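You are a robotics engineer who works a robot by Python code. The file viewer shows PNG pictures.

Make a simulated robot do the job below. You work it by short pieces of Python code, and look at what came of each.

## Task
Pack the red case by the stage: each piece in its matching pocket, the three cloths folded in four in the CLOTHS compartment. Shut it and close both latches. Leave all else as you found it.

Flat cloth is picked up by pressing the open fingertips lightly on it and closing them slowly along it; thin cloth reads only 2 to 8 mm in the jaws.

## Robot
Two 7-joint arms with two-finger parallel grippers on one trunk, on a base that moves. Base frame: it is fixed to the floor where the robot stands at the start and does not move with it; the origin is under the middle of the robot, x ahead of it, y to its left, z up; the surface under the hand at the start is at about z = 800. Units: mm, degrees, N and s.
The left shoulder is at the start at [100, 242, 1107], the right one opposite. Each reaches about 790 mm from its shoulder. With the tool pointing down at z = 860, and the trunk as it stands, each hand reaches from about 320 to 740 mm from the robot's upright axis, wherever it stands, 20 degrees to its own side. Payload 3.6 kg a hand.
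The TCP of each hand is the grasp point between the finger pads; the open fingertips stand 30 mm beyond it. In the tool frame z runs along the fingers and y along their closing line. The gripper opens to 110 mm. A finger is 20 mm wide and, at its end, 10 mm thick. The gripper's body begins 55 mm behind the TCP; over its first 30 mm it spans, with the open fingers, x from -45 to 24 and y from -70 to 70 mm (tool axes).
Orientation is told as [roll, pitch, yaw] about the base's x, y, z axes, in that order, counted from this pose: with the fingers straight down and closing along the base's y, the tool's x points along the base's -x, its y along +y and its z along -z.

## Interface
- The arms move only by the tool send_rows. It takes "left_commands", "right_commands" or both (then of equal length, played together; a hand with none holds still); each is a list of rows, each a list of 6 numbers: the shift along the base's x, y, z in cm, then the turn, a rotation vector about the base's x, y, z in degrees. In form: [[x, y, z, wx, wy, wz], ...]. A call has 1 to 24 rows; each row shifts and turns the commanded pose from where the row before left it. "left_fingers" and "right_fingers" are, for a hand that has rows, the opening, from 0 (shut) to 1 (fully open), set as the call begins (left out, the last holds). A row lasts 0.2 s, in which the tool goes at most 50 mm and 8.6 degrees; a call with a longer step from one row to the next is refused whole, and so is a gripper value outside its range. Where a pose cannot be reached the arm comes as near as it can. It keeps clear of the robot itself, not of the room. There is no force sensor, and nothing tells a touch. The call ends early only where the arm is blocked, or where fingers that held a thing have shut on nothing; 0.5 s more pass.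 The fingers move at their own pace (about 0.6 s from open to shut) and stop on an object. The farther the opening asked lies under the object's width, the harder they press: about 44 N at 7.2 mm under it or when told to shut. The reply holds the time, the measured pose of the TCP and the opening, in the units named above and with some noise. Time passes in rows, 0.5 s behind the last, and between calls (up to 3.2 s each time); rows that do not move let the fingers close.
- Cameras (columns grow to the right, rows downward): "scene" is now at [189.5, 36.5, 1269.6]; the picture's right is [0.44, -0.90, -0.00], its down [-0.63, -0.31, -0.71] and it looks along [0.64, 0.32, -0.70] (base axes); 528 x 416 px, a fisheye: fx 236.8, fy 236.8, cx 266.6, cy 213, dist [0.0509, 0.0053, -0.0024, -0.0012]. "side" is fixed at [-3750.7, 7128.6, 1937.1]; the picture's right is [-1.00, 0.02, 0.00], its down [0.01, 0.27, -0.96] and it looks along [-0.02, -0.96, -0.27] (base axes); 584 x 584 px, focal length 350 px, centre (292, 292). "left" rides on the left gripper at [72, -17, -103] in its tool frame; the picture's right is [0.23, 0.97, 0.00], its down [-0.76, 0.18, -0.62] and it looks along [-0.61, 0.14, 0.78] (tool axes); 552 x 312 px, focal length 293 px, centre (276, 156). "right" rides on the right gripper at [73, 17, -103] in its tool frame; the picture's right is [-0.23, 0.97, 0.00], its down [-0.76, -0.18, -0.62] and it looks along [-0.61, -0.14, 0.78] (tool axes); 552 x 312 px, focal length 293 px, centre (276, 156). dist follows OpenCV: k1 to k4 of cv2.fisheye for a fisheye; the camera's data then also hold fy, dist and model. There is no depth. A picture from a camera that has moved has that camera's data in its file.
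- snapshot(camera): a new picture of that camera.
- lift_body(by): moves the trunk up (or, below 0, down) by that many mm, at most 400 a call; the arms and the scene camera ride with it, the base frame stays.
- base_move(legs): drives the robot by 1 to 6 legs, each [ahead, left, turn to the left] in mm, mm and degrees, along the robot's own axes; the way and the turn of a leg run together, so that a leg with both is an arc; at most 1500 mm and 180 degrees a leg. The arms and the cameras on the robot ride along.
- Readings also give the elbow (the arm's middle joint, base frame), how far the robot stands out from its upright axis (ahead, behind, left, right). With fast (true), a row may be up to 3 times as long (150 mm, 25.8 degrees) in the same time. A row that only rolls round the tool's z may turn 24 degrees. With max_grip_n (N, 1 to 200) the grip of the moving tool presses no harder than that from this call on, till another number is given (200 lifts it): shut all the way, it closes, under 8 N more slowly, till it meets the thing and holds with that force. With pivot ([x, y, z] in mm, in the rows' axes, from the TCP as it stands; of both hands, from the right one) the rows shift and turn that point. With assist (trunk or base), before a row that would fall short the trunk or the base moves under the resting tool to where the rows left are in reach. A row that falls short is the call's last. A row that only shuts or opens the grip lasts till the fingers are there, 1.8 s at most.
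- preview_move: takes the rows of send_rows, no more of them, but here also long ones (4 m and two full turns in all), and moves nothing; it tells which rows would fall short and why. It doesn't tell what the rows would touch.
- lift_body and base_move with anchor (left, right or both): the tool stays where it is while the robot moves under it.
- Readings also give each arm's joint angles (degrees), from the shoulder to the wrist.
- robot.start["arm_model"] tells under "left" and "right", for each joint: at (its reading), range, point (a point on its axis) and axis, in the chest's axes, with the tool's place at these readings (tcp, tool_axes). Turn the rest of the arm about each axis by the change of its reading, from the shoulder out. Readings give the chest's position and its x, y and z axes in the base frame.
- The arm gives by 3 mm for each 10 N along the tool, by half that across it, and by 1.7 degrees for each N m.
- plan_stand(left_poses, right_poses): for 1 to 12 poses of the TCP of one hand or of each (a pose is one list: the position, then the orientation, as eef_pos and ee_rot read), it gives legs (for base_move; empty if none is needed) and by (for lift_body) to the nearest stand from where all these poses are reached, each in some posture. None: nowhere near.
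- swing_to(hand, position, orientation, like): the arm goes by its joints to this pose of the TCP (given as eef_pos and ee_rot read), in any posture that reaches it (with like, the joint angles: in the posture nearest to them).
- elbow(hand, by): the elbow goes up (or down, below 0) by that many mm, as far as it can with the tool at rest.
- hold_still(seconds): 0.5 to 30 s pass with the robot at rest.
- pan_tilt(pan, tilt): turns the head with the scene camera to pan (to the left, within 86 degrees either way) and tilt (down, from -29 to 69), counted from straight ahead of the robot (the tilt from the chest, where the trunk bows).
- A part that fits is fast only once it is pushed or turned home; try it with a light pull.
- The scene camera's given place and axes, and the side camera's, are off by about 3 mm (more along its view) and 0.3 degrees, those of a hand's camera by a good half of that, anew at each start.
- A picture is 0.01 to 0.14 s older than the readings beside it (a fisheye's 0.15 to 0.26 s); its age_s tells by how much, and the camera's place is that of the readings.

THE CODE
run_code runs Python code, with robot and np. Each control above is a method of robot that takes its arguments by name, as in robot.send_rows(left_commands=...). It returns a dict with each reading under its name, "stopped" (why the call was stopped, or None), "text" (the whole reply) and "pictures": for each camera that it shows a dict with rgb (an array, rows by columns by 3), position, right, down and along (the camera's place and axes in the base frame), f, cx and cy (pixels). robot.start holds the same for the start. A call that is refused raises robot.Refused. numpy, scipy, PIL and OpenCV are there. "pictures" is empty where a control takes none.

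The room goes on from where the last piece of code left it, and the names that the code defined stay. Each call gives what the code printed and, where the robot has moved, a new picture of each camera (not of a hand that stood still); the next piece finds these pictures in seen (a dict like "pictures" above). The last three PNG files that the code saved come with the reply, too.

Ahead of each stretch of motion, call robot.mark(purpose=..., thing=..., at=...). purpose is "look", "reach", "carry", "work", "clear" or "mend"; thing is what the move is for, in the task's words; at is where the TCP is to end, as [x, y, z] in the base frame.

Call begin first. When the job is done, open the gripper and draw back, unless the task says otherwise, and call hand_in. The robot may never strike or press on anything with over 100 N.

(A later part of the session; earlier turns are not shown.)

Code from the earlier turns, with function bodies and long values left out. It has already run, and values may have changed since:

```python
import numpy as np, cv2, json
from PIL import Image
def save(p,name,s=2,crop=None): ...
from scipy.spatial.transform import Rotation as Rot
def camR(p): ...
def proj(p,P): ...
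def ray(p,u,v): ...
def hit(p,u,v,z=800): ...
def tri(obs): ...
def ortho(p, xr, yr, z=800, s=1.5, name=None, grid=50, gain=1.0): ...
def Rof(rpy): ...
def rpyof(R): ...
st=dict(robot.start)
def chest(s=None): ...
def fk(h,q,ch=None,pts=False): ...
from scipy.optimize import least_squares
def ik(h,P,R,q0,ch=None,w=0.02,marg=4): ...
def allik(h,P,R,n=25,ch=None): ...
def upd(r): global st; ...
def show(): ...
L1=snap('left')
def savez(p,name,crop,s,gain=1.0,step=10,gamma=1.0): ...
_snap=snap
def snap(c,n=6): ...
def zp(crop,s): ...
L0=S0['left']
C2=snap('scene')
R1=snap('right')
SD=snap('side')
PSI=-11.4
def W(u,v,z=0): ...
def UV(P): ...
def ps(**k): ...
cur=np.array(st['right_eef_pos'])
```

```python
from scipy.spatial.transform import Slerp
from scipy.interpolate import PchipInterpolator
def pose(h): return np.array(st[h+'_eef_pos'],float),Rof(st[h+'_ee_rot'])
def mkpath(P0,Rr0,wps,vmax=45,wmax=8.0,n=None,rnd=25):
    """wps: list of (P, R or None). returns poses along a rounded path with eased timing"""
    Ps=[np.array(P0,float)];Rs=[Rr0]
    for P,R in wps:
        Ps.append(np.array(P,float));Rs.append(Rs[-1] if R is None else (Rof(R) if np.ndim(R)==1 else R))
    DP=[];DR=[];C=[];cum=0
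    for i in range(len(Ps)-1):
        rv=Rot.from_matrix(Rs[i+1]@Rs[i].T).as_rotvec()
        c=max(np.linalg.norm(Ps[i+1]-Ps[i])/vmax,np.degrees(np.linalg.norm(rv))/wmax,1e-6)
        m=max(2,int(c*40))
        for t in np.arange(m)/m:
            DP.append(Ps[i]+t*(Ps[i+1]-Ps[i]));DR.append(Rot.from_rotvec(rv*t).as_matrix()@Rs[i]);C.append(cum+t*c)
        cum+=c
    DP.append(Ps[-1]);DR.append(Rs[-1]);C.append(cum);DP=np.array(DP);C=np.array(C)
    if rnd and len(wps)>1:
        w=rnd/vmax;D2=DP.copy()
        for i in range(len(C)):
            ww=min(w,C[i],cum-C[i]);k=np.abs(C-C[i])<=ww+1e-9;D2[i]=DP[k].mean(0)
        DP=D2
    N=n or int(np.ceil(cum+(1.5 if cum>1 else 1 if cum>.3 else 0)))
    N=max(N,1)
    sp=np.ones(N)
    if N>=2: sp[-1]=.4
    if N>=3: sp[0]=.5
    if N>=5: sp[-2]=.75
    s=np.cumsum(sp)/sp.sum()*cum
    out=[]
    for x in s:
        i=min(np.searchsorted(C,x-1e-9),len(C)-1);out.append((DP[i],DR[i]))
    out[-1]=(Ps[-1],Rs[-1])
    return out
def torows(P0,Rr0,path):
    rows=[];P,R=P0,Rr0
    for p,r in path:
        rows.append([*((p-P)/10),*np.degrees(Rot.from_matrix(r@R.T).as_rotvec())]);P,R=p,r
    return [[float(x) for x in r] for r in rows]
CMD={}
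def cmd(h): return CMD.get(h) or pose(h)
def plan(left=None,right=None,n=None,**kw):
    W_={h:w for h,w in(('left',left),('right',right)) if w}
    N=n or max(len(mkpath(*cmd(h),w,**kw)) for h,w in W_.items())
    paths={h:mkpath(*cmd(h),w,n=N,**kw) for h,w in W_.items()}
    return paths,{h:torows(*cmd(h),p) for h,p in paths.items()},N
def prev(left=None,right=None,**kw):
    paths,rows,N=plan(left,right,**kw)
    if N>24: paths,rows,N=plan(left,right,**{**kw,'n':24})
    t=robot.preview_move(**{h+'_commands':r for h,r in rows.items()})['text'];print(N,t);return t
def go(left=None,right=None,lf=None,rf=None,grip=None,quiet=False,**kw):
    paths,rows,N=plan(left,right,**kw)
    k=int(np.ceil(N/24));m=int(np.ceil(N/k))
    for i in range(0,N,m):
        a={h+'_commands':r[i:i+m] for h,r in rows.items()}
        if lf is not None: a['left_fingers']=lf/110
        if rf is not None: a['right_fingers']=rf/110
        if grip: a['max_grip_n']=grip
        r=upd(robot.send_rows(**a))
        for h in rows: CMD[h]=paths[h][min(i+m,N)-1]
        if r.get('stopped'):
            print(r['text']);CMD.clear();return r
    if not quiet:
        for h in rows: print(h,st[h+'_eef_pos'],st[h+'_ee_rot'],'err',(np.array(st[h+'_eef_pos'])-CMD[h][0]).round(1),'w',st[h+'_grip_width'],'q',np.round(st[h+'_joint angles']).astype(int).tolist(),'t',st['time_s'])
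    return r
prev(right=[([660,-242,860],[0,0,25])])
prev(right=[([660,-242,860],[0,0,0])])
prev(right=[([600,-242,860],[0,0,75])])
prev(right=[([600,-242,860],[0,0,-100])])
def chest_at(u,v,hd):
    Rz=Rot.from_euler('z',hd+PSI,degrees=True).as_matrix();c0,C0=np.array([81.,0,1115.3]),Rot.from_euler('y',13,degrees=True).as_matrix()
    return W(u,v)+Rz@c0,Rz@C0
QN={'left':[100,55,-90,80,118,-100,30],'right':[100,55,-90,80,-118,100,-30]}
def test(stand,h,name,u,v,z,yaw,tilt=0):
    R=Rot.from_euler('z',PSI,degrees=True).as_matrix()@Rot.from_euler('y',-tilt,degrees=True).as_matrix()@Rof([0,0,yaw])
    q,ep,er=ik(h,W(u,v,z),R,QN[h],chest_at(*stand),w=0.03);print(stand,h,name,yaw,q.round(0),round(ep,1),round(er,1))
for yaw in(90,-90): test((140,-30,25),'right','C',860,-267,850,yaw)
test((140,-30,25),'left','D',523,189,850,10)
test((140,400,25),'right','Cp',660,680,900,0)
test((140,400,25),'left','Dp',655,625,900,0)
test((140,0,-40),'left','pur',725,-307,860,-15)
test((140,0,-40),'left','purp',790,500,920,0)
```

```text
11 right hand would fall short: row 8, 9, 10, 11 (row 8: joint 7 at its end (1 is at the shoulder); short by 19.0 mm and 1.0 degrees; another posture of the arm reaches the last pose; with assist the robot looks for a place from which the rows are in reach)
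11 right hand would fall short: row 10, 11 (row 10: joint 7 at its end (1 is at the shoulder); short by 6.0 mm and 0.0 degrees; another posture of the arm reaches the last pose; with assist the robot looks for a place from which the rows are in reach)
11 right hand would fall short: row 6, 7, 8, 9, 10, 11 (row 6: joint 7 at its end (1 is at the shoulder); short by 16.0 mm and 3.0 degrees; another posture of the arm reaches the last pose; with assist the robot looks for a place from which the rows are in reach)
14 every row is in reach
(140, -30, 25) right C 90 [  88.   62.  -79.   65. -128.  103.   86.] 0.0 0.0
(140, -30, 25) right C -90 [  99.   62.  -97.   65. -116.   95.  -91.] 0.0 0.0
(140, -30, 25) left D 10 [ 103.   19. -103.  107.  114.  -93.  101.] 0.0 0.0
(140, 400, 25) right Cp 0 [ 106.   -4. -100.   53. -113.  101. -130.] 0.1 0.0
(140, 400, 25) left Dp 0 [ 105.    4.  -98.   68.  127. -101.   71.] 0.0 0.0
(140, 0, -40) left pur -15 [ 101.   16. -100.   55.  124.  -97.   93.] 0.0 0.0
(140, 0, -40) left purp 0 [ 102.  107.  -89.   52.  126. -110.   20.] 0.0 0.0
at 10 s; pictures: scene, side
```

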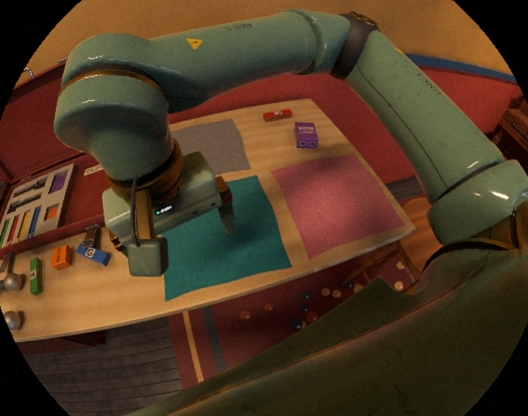

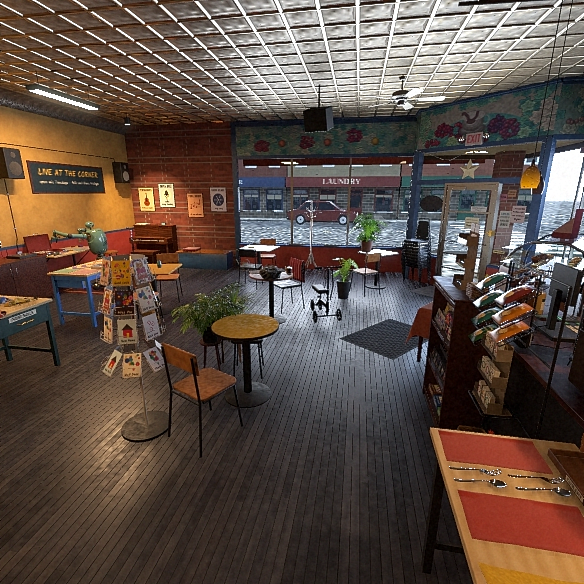

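```python
for qn in ([100,55,-90,80,118,-100,30],[100,55,-90,80,-118,100,-120]):
  QN['right']=qn;print(qn)
  for yaw in(90,-90): test((140,-30,25),'right','C',860,-267,850,yaw)
  test((140,400,25),'right','Cp',660,680,900,0)
  test((140,400,25),'right','Cp',660,680,900,180)
  for yaw in (0,90,-90):
    test((20,0,0),'right','teal near',360,-90,830,yaw)
    test((20,0,0),'right','teal far',600,-90,830,yaw)
    test((20,0,0),'right','pink far',600,-400,830,yaw)
```

```text
[100, 55, -90, 80, 118, -100, 30]
(140, -30, 25) right C 90 [  91.   62.  -85.   66.  118. -100.  -31.] 0.0 0.0
(140, -30, 25) right C -90 [ 104.   62. -106.   66.  124.  -91.  145.] 0.0 0.0
(140, 400, 25) right Cp 0 [ 107.   -5. -103.   53.  132.  -99.  111.] 0.0 0.0
(140, 400, 25) right Cp 180 [  96.   -4.  -81.   53.  117. -115.  -61.] 0.1 0.0
(20, 0, 0) right teal near 0 [  99.   29. -105.  132.  104.  -95.  133.] 0.0 0.0
(20, 0, 0) right teal far 0 [  99.   18. -100.   75.  117.  -93.   85.] 0.0 0.0
(20, 0, 0) right pink far 0 [ 95.  53. -94.  74. 117. -94.  49.] 0.0 0.0
(20, 0, 0) right teal near 90 [  93.   31.  -99.  132.  106. -103.   45.] 0.0 0.0
(20, 0, 0) right teal far 90 [  92.   18.  -90.   75.  113. -102.   -2.] 0.0 0.0
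(20, 0, 0) right pink far 90 [ 89.  53. -84.  74. 114. -99. -39.] 0.0 0.0
(20, 0, 0) right teal near -90 [ 139.    4. -143.  123.  137.  -38.  168.] 24.7 12.7
(20, 0, 0) right teal far -90 [ 109.   14. -118.   75.  126.  -79.  168.] 0.0 0.0
(20, 0, 0) right pink far -90 [ 103.   52. -106.   74.  120.  -88.  137.] 0.0 0.0
[100, 55, -90, 80, -118, 100, -120]
(140, -30, 25) right C 90 [ 118.   68. -143.   98. -153.   38. -168.] 71.9 42.3
(140, -30, 25) right C -90 [  94.   62.  -89.   65. -121.   98.  -92.] 0.0 0.0
(140, 400, 25) right Cp 0 [ 103.   -4.  -95.   53. -120.  104. -131.] 0.0 0.0
(140, 400, 25) right Cp 180 [  92.   -6.  -71.   53. -153.  122.   38.] 0.0 0.0
(20, 0, 0) right teal near 0 [  94.   30. -101.  132. -137.  101. -108.] 0.0 0.0
(20, 0, 0) right teal far 0 [  98.   18.  -98.   75. -121.   95. -151.] 0.0 0.0
(20, 0, 0) right pink far 0 [ 123.   46. -143.   82.  -90.   63. -168.] 10.1 6.1
(20, 0, 0) right teal near 90 [ 136.    4. -142.  132. -101.   39. -168.] 0.2 0.1
(20, 0, 0) right teal far 90 [ 126.   10. -143.  103. -117.   39. -168.] 36.0 24.4
(20, 0, 0) right pink far 90 [ 114.   57. -143.   99. -160.   26. -168.] 64.3 42.3
(20, 0, 0) right teal near -90 [  78.   31.  -85.  132. -153.  121.  -33.] 0.0 0.0
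(20, 0, 0) right teal far -90 [  91.   18.  -88.   75. -132.  103.  -66.] 0.0 0.0
(20, 0, 0) right pink far -90 [  93.   53.  -90.   74. -123.   96.  -98.] 0.0 0.0
at 10 s; pictures: none, as the robot has not moved
```

```python
QN['right']=[100,55,-90,80,118,-100,30]
def leg_to(u,v,hd):
    x,y,h=st['robot x, y, heading'];T=W(u,v)[:2]-[x,y];th=np.radians(hd+PSI-h)
    a=-np.radians(h)-th/2;d=np.array([np.cos(a)*T[0]-np.sin(a)*T[1],np.sin(a)*T[0]+np.cos(a)*T[1]])/np.sinc(th/2/np.pi)
    return [float(d[0]),float(d[1]),float(np.degrees(th))]
def drive(u,v,hd,**k):
    lg=leg_to(u,v,hd);r=upd(robot.base_move(legs=[lg],**k));CMD.clear()
    b=st['robot x, y, heading'];print('leg',np.round(lg,1),'now u,v,hd',UV(b[:2])[:2].round(1),round(b[2]-PSI,1));return r
robot.mark(purpose='reach',thing='harmonicas C and D',at=[790,-432,900])
r=drive(135,-30,25);print(r['text'])
```

```text
leg [117.3 -72.4  13.5] now u,v,hd [132.7 -31.8] 24.7
time_s: 12.1
left_eef_pos: [577.6, 534.5, 1040.1]
left_ee_rot: [0.0, -17.9, 1.4]
left_grip_width: 110.0
left_joint angles: [117.2, 67.2, -89.4, 80.2, 125.6, -104.7, 34.2]
left_elbow: [238.9, 502.2, 1145.0]
right_eef_pos: [466.8, 7.9, 1002.9]
right_ee_rot: [0.1, -0.1, 13.4]
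right_grip_width: 110.0
right_joint angles: [113.6, 16.2, -83.1, 121.8, -113.6, 113.4, -110.7]
right_elbow: [584.0, -257.0, 1167.8]
trunk travel left (down, up): [-225.0, 538.0]
robot x, y, heading: [123.8, -57.4, 13.3]
stands out: [610.0, 320.0, 580.0, 360.0]
chest position: [203.3, -37.9, 1115.8]
chest axes: [[0.9477, 0.2273, -0.2241], [-0.2335, 0.9724, -0.0009], [0.2177, 0.0532, 0.9746]]
head pan, tilt: [-29.9, 55.0]
at 12 s; pictures: scene, right, left, side
```

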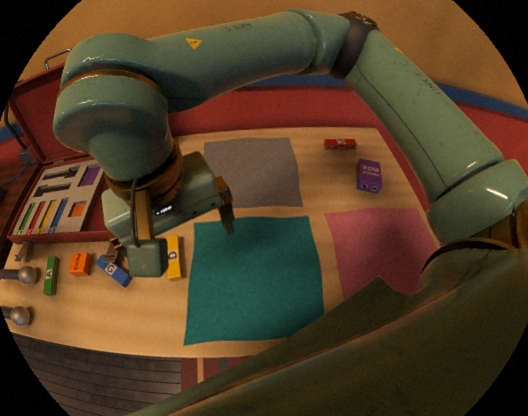

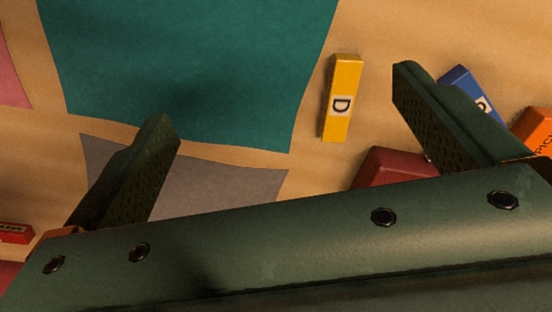

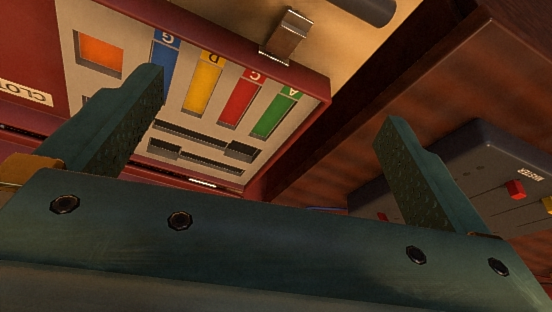

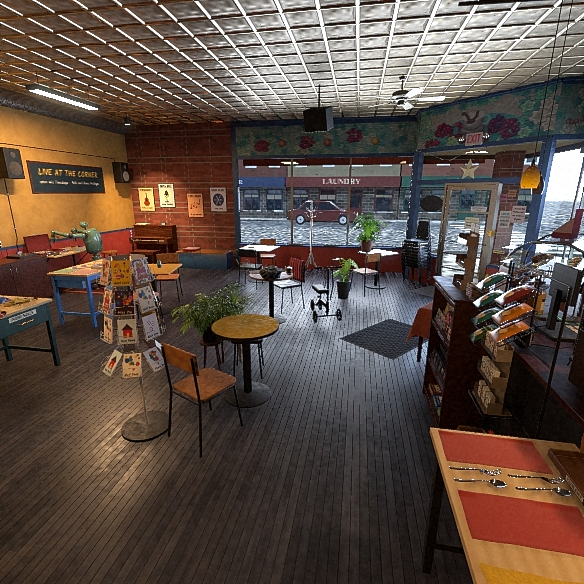

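```python
C3=snap('scene');R2=snap('right');L2=snap('left')
savez(R2,'a.png',(280,30,552,200),5.5,1.3)
savez(C3,'b.png',(300,115,420,215),10,1.3)
savez(C3,'c.png',(0,50,210,340),5,1.3)
```

```text
at 12 s; pictures: a.png, b.png, c.png
```

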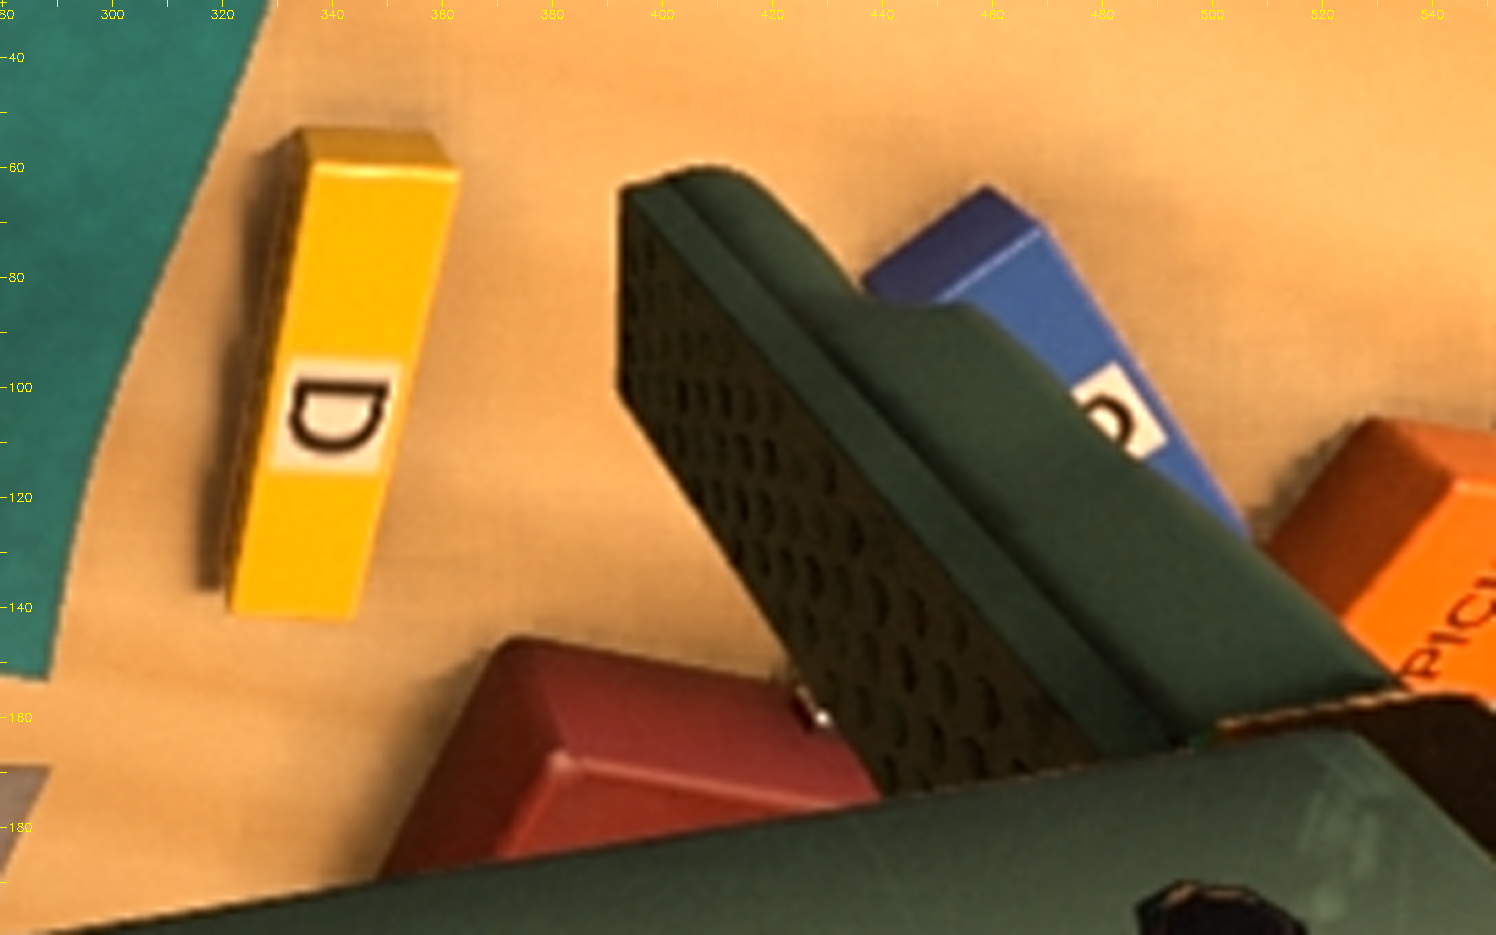

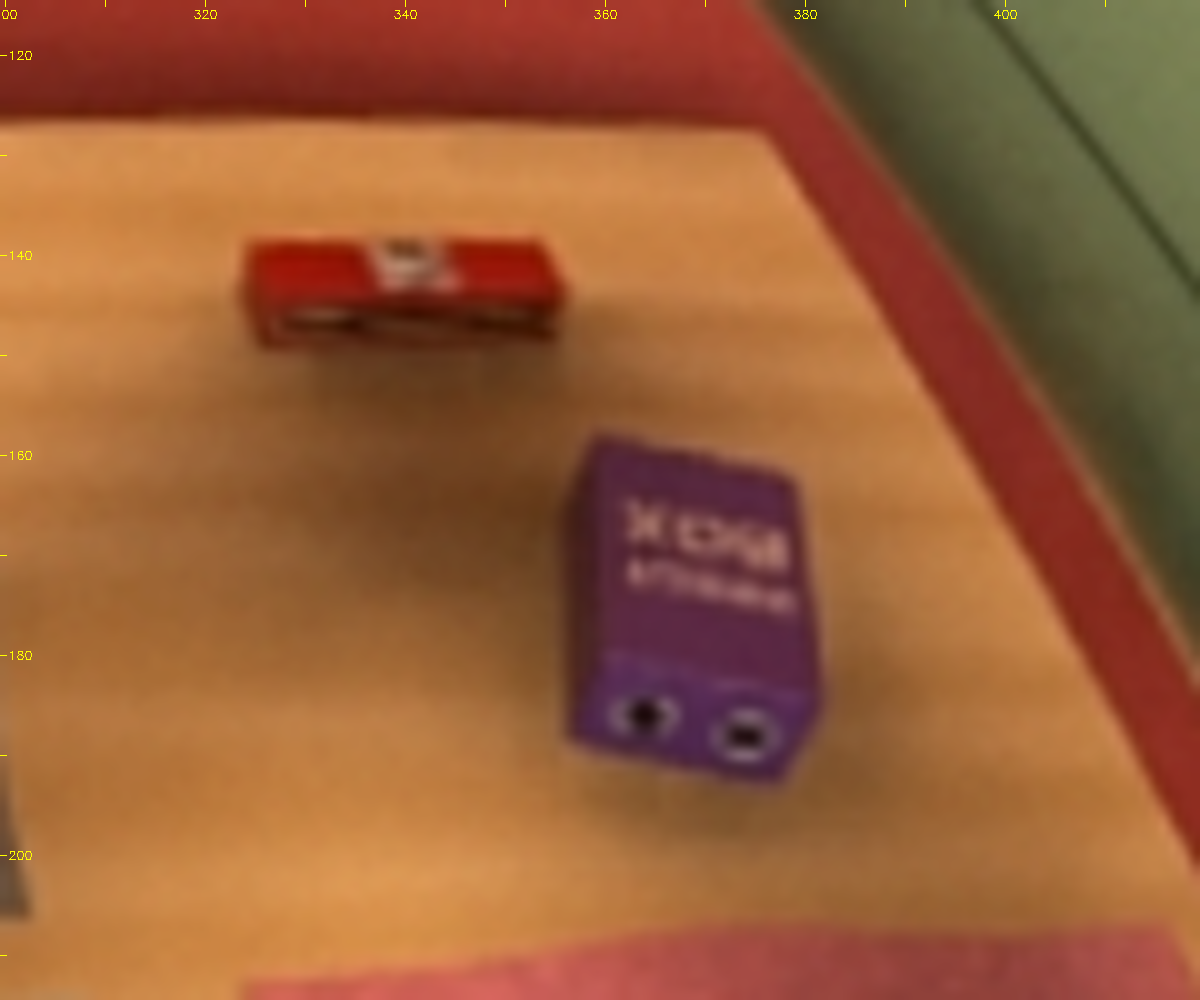

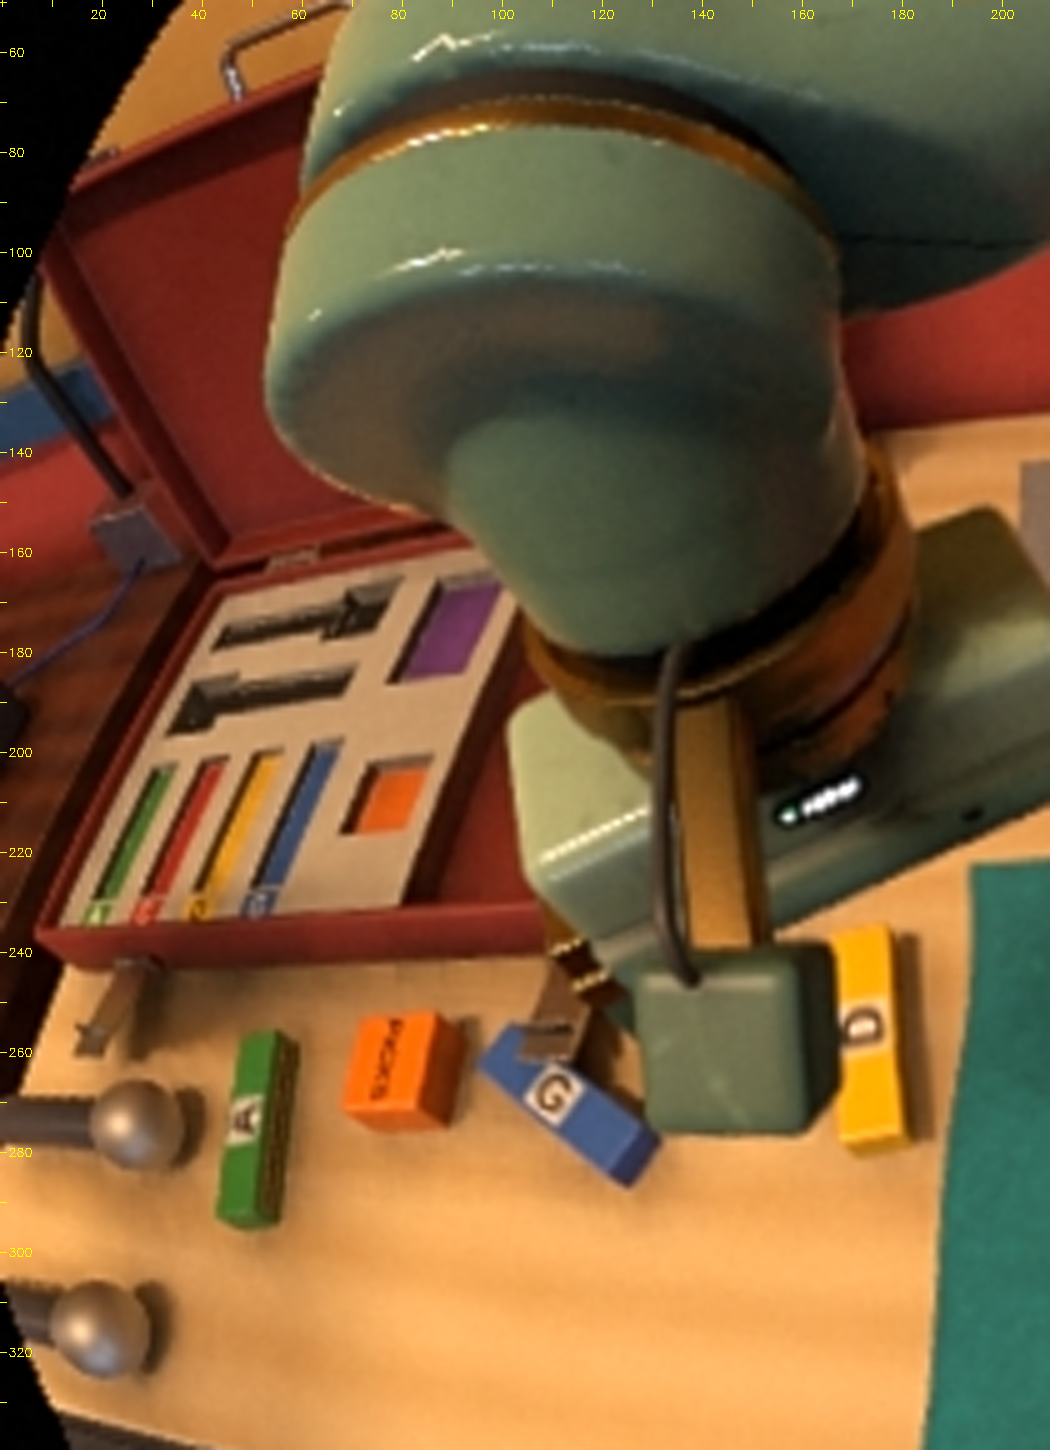

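```python
from scipy.ndimage import map_coordinates,gaussian_filter
MOUNT={}
for h,p in(('left',L2),('right',R2)):
    P,R=pose(h);MOUNT[h]=(R.T@(p['position']-P),camR(p)@R);print(h,MOUNT[h][0].round(1),MOUNT[h][1].round(3).tolist())
def toolpose(p):
    t,M=MOUNT[p['hand']];R=camR(p).T@M;U,_,Vt=np.linalg.svd(R);R=U@Vt;return p['position']-R@t,R
def gmask(p,w,marg=2):
    P,R=toolpose(p);m=np.zeros((312,552),np.uint8)
    def hull(pts):
        uv=proj(p,np.array(pts)@R.T+P);cv2.fillConvexPoly(m,cv2.convexHull(np.clip(uv,-3000,3000).round().astype(np.int32)),1)
    for s in(1,-1):
        hull([[x,s*(w/2+d),z] for x in(-10.5,10.5) for d,z in((0,30.5),(11,30.5),(0,0),(14,0))])
        hull([[x,s*(w/2+d),z] for x in(-11,11) for d,z in((0,5),(18,5),(0,-56),(24,-56))])
    hull([[x,y,z] for x in(-45,24) for y in(-72,72) for z in(-54,-85)])
    return cv2.dilate(m,np.ones((2*marg+1,2*marg+1),np.uint8))>0
def snap(c,n=6):
    p=_snap(c,n)
    if c in('left','right'):
        p['cx']=275.5;p['cy']=155.5;p['hand']=c;p['w']=st[c+'_grip_width'];p['mask']=gmask(p,p['w'])
    return p
for p,h in((L0,'left'),(L1,'left'),(L2,'left'),(R1,'right'),(R2,'right')): p['hand']=h;p['w']=110;p['mask']=gmask(p,110)
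def Rz(a): return Rot.from_euler('z',a,degrees=True).as_matrix()
def boxsegs(c,R,dims,cam,minang=0.06):
    hx=np.array(dims)/2;segs=[];lc=R.T@(cam-c)
    def vis(ax,s):
        d=lc-np.eye(3)[ax]*s*hx[ax];return s*d[ax]/np.linalg.norm(d)
    for ax in range(3):
        a,b=[i for i in range(3) if i!=ax]
        for sa in(1,-1):
            for sb in(1,-1):
                va,vb=vis(a,sa),vis(b,sb)
                ok=(va>0 or vb>0) and not(va>0 and vb>0 and min(va,vb)<minang)
                p0=np.zeros(3);p0[a]=sa*hx[a];p0[b]=sb*hx[b];p1=p0.copy();p0[ax]=-hx[ax]+1.5;p1[ax]=hx[ax]-1.5
                segs.append((c+R@p0,c+R@p1,(0.4 if(va>0 and vb>0) else 1.0) if ok else 0))
    return segs
def efit(model,x0,views,free,ranges=(6,4,2.5,1.5,1.5),prior=None,verbose=True,thr=4):
    """model(x,view)-> list of (P0,P1,weight)"""
    x=dict(x0)
    for v in views:
        if 'sm' not in v: v['sm']=gaussian_filter(np.sqrt(v['rgb'].astype(float)*255),(0.6,0.6,0))
    for rg in ranges:
        obs=[]
        for v in views:
            segs=model(x,v);I=[];T=[];Q=[];N=[];Wt=[];H,Wd=v['rgb'].shape[:2]
            for i,(a,b,w) in enumerate(segs):
                if w<=0: continue
                ua,ub=proj(v,a),proj(v,b);ln=np.linalg.norm(ub-ua)
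                if ln<2 or ln>3000: continue
                t=(np.arange(max(2,int(ln/2)))+.5)/max(2,int(ln/2));pts=a+t[:,None]*(b-a);uv=proj(v,pts);d=proj(v,pts+(b-a)*1e-3)-uv
                d/=np.linalg.norm(d,axis=1)[:,None];n=np.stack([-d[:,1],d[:,0]],1)
                ok=(uv[:,0]>2)&(uv[:,0]<Wd-3)&(uv[:,1]>2)&(uv[:,1]<H-3)
                for mk in('mask','mask2'):
                    if v.get(mk) is not None: ok[ok]&=~v[mk][uv[ok,1].round().astype(int),uv[ok,0].round().astype(int)]
                if not ok.any(): continue
                t,uv,n=t[ok],uv[ok],n[ok];s=np.arange(-rg-.75,rg+.76,.25)
                sp=uv[:,None,:]+s[None,:,None]*n[:,None,:]
                pr=np.stack([map_coordinates(v['sm'][...,k],[sp[...,1],sp[...,0]],order=1,mode='nearest') for k in range(3)],-1)
                g=np.linalg.norm(pr[:,4:]-pr[:,:-4],axis=-1);sc=s[2:-2]
                g=gaussian_filter(g,(1.0,1.0),mode='nearest')
                gw=g*np.exp(-.5*(sc/(rg*1.3))**2);k=gw.argmax(1);ar=np.arange(len(k))
                for _ in range(4):
                    k=np.clip(k,1,len(sc)-2);k=k+np.argmax(np.stack([g[ar,k-1],g[ar,k],g[ar,k+1]]),0)-1
                good=(k>0)&(k<len(sc)-1);k=np.clip(k,1,len(sc)-2);good&=g[ar,k]>thr
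                den=g[ar,k-1]-2*g[ar,k]+g[ar,k+1];off=sc[k]+.25*np.clip(.5*(g[ar,k-1]-g[ar,k+1])/np.where(den<-1e-9,den,-1e9),-1,1)
                I+=[i]*good.sum();T+=list(t[good]);Q+=list((uv+off[:,None]*n)[good]);N+=list(n[good]);Wt+=list(w*np.minimum(1,g[ar,k][good]/20))
            obs.append((v,np.array(I,int),np.array(T),np.array(Q),np.array(N),np.array(Wt)))
        def res(z,raw=False):
            xx={**x,**dict(zip(free,z))};out=[]
            for v,I,T,Q,N,Wt in obs:
                if len(I)==0: continue
                sg=model(xx,v);A=np.array([s[0] for s in sg]);B=np.array([s[1] for s in sg])
                e=((proj(v,A[I]+T[:,None]*(B[I]-A[I]))-Q)*N).sum(1);out.append(e if raw else e*Wt)
            if prior and not raw: out.append([(xx[k]-m)/sd*.5 for k,(m,sd) in prior.items()])
            return np.concatenate(out)
        r=least_squares(res,[x[k] for k in free],loss='soft_l1' if rg>2 else 'cauchy',f_scale=.5,x_scale=1.0,max_nfev=25)
        x.update(zip(free,r.x))
    e=res(r.x,True)
    if verbose: print({k:round(float(x[k]),2) for k in free},'n',len(e),'med',np.median(np.abs(e)).round(2))
    return x
def overlay(v,segs,name,s=None,crop=None,gain=1.3,pad=25):
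    segs=[g for g in segs if len(g)<3 or g[2]>0]
    H,Wd=v['rgb'].shape[:2]
    if crop is None:
        uv=proj(v,np.array([g[k] for g in segs for k in(0,1)]));crop=(max(0,int(uv[:,0].min()-pad)),max(0,int(uv[:,1].min()-pad)),min(Wd,int(uv[:,0].max()+pad)),min(H,int(uv[:,1].max()+pad)))
    s=s or min(1100/(crop[2]-crop[0]),800/(crop[3]-crop[1]),10)
    im=np.clip(v['rgb'][crop[1]:crop[3],crop[0]:crop[2]]*float(gain),0,255).astype(np.uint8);im=cv2.resize(im,None,fx=s,fy=s,interpolation=cv2.INTER_CUBIC)
    for g in segs:
        uv=(proj(v,g[0]+np.linspace(0,1,8)[:,None]*(g[1]-g[0]))-crop[:2]+.5)*s-.5
        cv2.polylines(im,[np.clip(uv*16,-1e6,1e6).astype(np.int32)],False,(0,255,255),1,cv2.LINE_AA,4)
    if name: Image.fromarray(im).save(name)
    return im
def tile(ims,name):
    H=max(i.shape[0] for i in ims);Image.fromarray(np.concatenate([np.pad(i,((0,H-i.shape[0]),(0,4),(0,0))) for i in ims],1)).save(name)
def boxm(x,v): return boxsegs(np.array([x['x'],x['y'],x['z0']+x['h']/2]),Rz(x['yaw']),[x['l'],x['w'],x['h']],v['position'])
D=efit(boxm,dict(x=552,y=80,z0=800,yaw=0,l=102,w=26,h=20),[R2],['x','y','yaw','l','w','h'])
D2=efit(boxm,D,[R2,R1],['x','y','z0','yaw','l','w','h'])
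A=efit(boxm,dict(x=573,y=423,z0=800,yaw=0,l=102,w=26,h=20),[L0],['x','y','yaw','l','w','h'])
PK=efit(boxm,dict(x=585,y=322,z0=800,yaw=-8,l=47,w=47,h=30),[L0],['x','y','yaw','l','w','h'])
Cc=efit(boxm,dict(x=795,y=-432,z0=800,yaw=80,l=102,w=26,h=20),[C3],['x','y','yaw'])
PU=efit(boxm,dict(x=645,y=-441,z0=800,yaw=-30,l=88,w=58,h=38),[C3,C2],['x','y','yaw','l','w','h'])
tile([overlay(R2,boxm(D,R2),None,6),overlay(R1,boxm(D2,R1),None,6),overlay(L0,boxm(A,L0)+boxm(PK,L0),None,5)],'a.png')
overlay(C3,boxm(Cc,C3)+boxm(PU,C3),'b.png')
im=R2['rgb'].copy();im[R2['mask']]//=2;im[R2['mask'],2]+=80;save(im,'c.png',2)
```

```text
left [  71.9  -16.8 -103.5] [[0.226, 0.974, -0.0], [-0.762, 0.176, -0.623], [-0.607, 0.141, 0.782]]
right [  72.    16.  -102.5] [[-0.228, 0.974, -0.001], [-0.762, -0.179, -0.623], [-0.606, -0.141, 0.783]]
{'x': 559.06, 'y': 83.37, 'yaw': -2.75, 'l': 105.2, 'w': 27.38, 'h': -0.03} n 146 med 0.09
{'x': 547.86, 'y': 78.06, 'z0': 820.76, 'yaw': -2.57, 'l': 98.14, 'w': 25.54, 'h': -0.23} n 203 med 0.16
{'x': 4341.46, 'y': 497.2, 'yaw': 1.13, 'l': 7634.17, 'w': 27.3, 'h': 19.31} n 27 med 0.04
{'x': 582.62, 'y': 319.97, 'yaw': -8.82, 'l': 44.94, 'w': 48.76, 'h': 26.52} n 63 med 0.1
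{'x': 792.35, 'y': -428.04, 'yaw': 80.17} n 53 med 0.22
{'x': 643.55, 'y': -440.79, 'yaw': -29.75, 'l': 90.39, 'w': 61.34, 'h': 32.62} n 127 med 0.1
at 12 s; pictures: a.png, b.png, c.png
```

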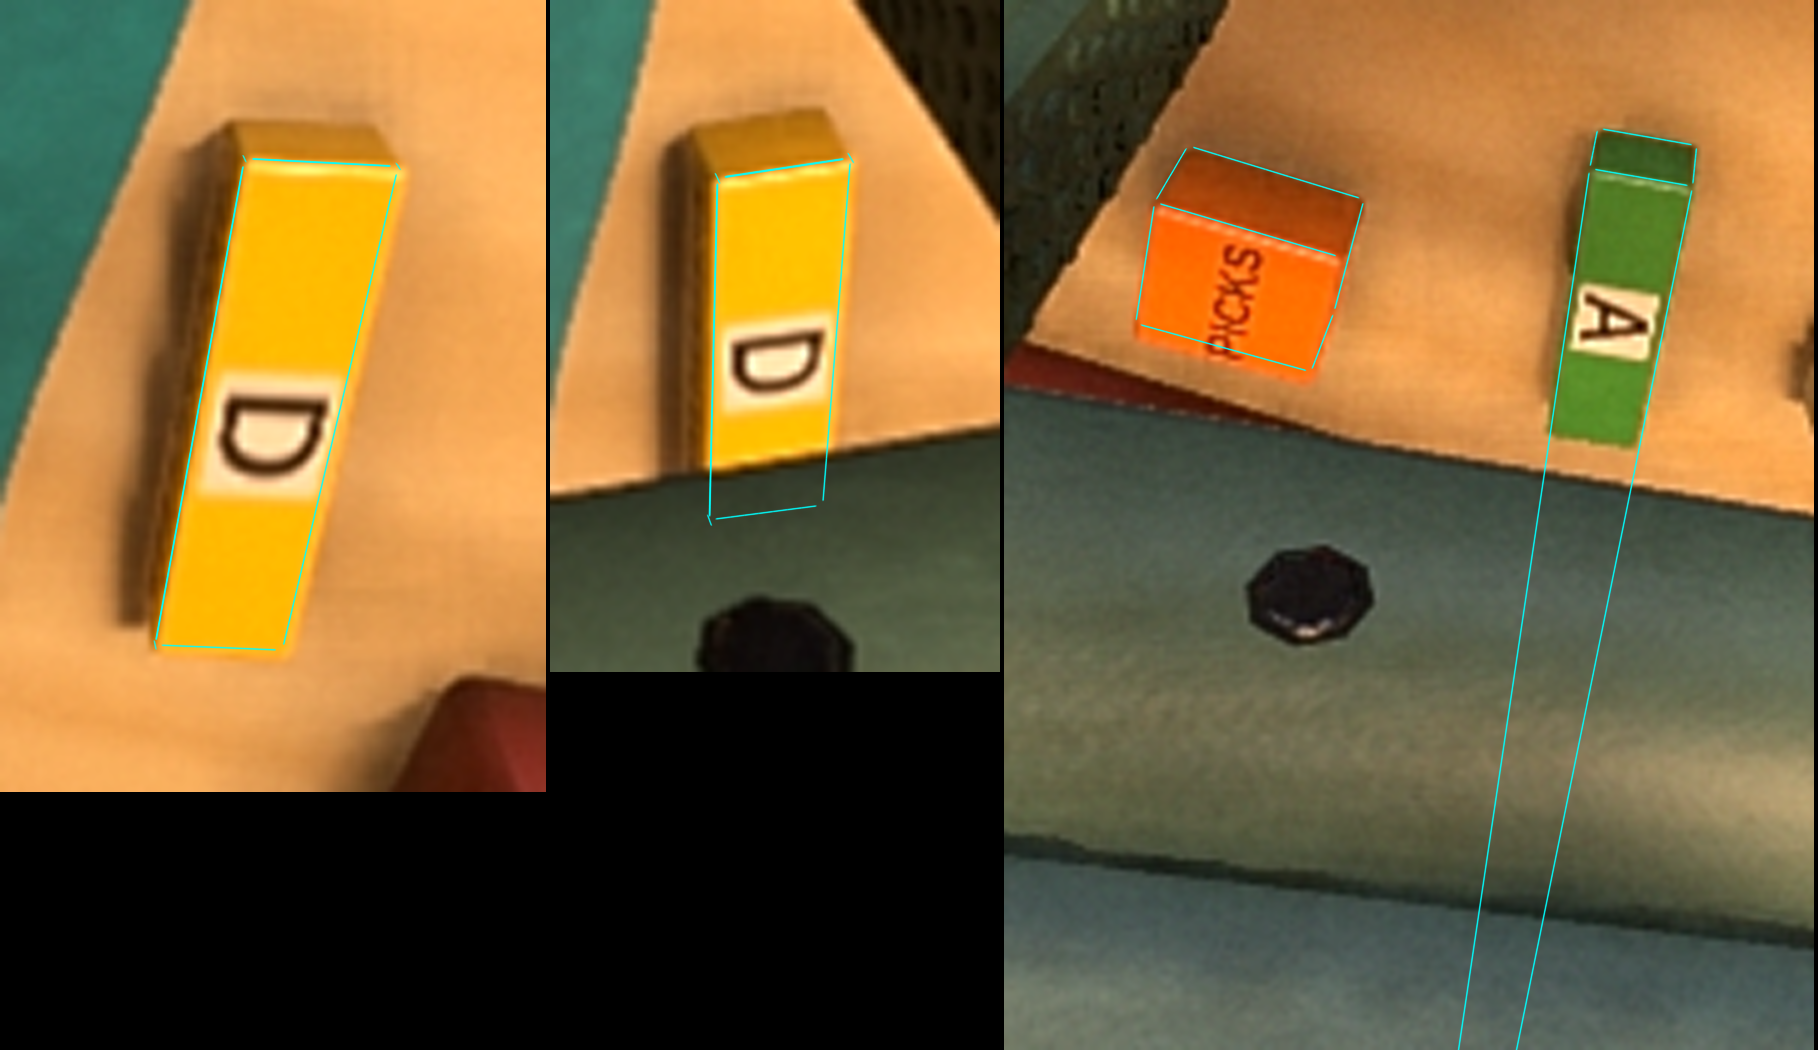

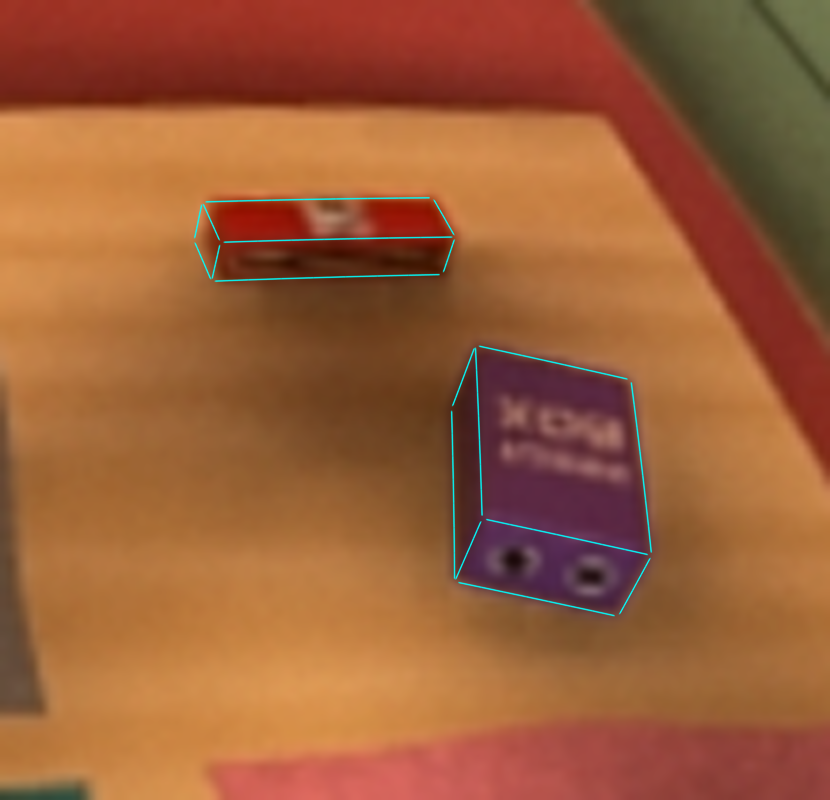

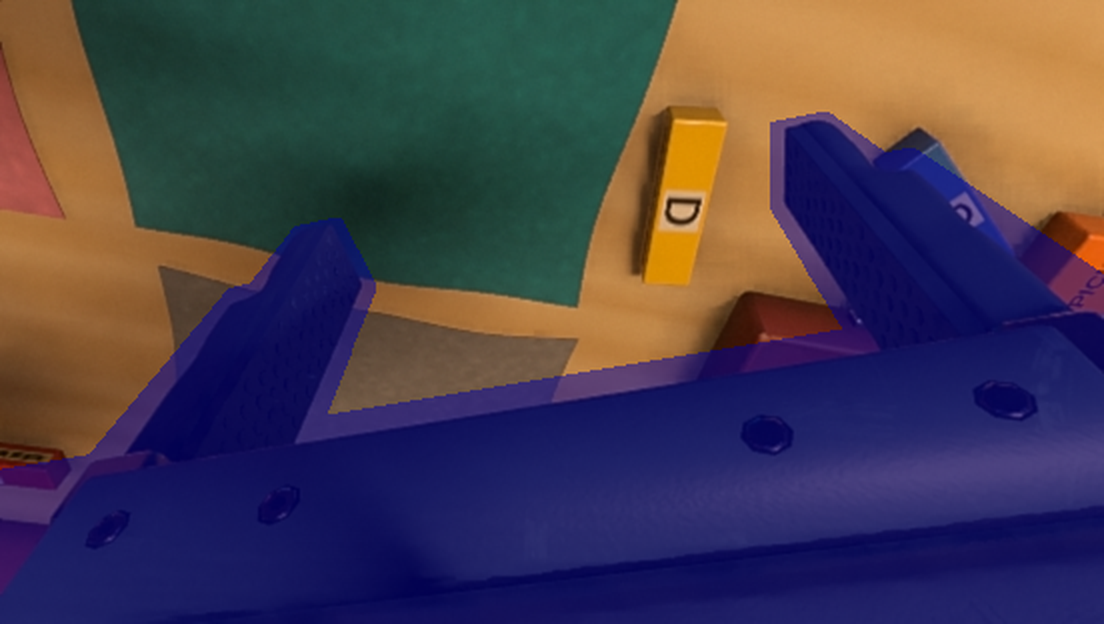

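```python
def gmask(p,w,marg=2):
    P,R=toolpose(p);m=np.zeros((312,552),np.uint8)
    def hull(pts):
        uv=proj(p,np.array(pts)@R.T+P);cv2.fillConvexPoly(m,cv2.convexHull(np.clip(uv,-3000,3000).round().astype(np.int32)),1)
    for s in(1,-1):
        hull([[x,s*(w/2+d),z] for x in(-10.,10.) for d,z in((0,30.5),(11,30.5),(0,0),(14,0))])
        hull([[x,s*(w/2+d),z] for x in(-10,10) for d,z in((0,5),(18,5),(0,-56),(20,-56))])
    hull([[x,y,z] for x in(-45,24) for y in(-72,72) for z in(-56.8,-85)])
    return cv2.dilate(m,np.ones((2*marg+1,2*marg+1),np.uint8))>0
for p in (L0,L1,L2,R1,R2): p['mask']=gmask(p,110)
TR=(2.5,2,1.5,1.5)
D=efit(boxm,dict(x=547.5,y=78,z0=800,yaw=-2.6,l=99,w=26,h=20),[R2],['x','y','yaw','l','w','h'],TR)
D2=efit(boxm,D,[R2,R1],['x','y','z0','yaw','l','w','h'],TR)
A=efit(boxm,dict(x=574,y=422,z0=800,yaw=1,l=99,w=26,h=20),[L0],['x','y','yaw','l','w','h'],TR)
PK=efit(boxm,dict(x=584,y=320,z0=800,yaw=-8,l=48,w=48,h=27),[L0],['x','y','yaw','l','w','h'],TR)
tile([overlay(R2,boxm(D,R2),None,6),overlay(R1,boxm(D2,R1),None,6),overlay(L0,boxm(A,L0)+boxm(PK,L0),None,5)],'a.png')
im=R2['rgb'].copy();im[R2['mask']]//=2;im[R2['mask'],2]+=80;im2=L0['rgb'].copy();im2[L0['mask']]//=2;im2[L0['mask'],2]+=80;save(np.concatenate([im,im2],1),'c.png',1.6)
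```

```text
{'x': 549.09, 'y': 78.89, 'yaw': -2.86, 'l': 99.37, 'w': 25.68, 'h': 18.0} n 119 med 0.13
{'x': 547.95, 'y': 78.25, 'z0': 802.28, 'yaw': -2.6, 'l': 98.67, 'w': 25.38, 'h': 17.79} n 188 med 0.27
{'x': 174.09, 'y': 419.39, 'yaw': 0.47, 'l': -702.1, 'w': 27.18, 'h': 19.26} n 23 med 0.02
{'x': 584.27, 'y': 319.72, 'yaw': -8.64, 'l': 48.26, 'w': 48.91, 'h': 26.54} n 85 med 0.1
at 12 s; pictures: c.png
```

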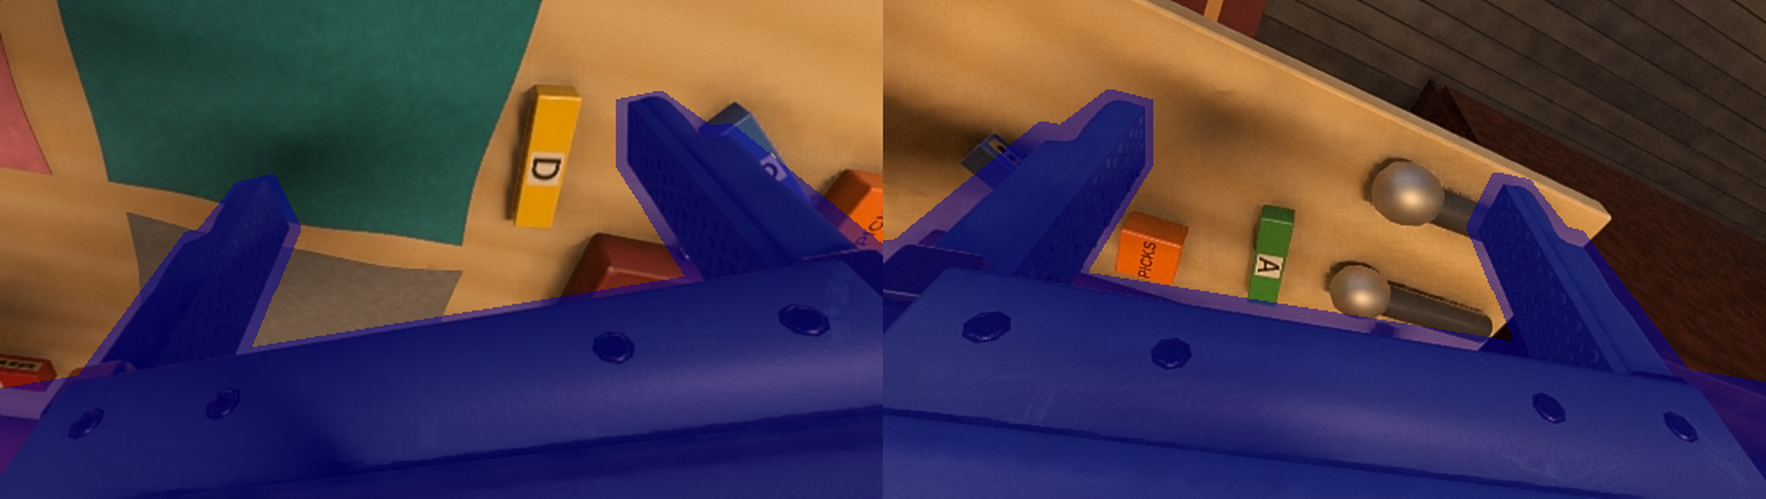

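```python
def fingm(x,v):
    P,R=toolpose(v);o=np.array([x['dx'],x['dy'],x['dz']]);S=[]
    for s in(1,-1):
        y=s*x['w']/2;hw=x['hw']
        for a,b in(([-hw+1,y,30],[hw-1,y,30]),([-hw,y,29],[-hw,y,-8])):
            S.append((P+R@(np.array(a)+o),P+R@(np.array(b)+o),1))
        S.append((P+R@(np.array([hw,y+s*.5,30])+o),P+R@(np.array([hw,y+s*3.5,30])+o),1))
    return S
ims=[]
for p in (L0,R1):
    q=dict(p);q['mask']=None
    x=efit(fingm,dict(dx=0,dy=0,dz=0,w=110,hw=10),[q],['dx','dy','dz','hw'],(5,3,2,1.5))
    ims.append(overlay(q,fingm(x,q),None,5,gain=2))
Image.fromarray(ims[0]).save('a.png');Image.fromarray(ims[1]).save('b.png')
```

```text
{'dx': 1.47, 'dy': 0.3, 'dz': -4.92, 'hw': 9.58} n 90 med 0.2
{'dx': 2.97, 'dy': 0.57, 'dz': -4.82, 'hw': 9.28} n 89 med 0.15
at 12 s; pictures: a.png, b.png
```

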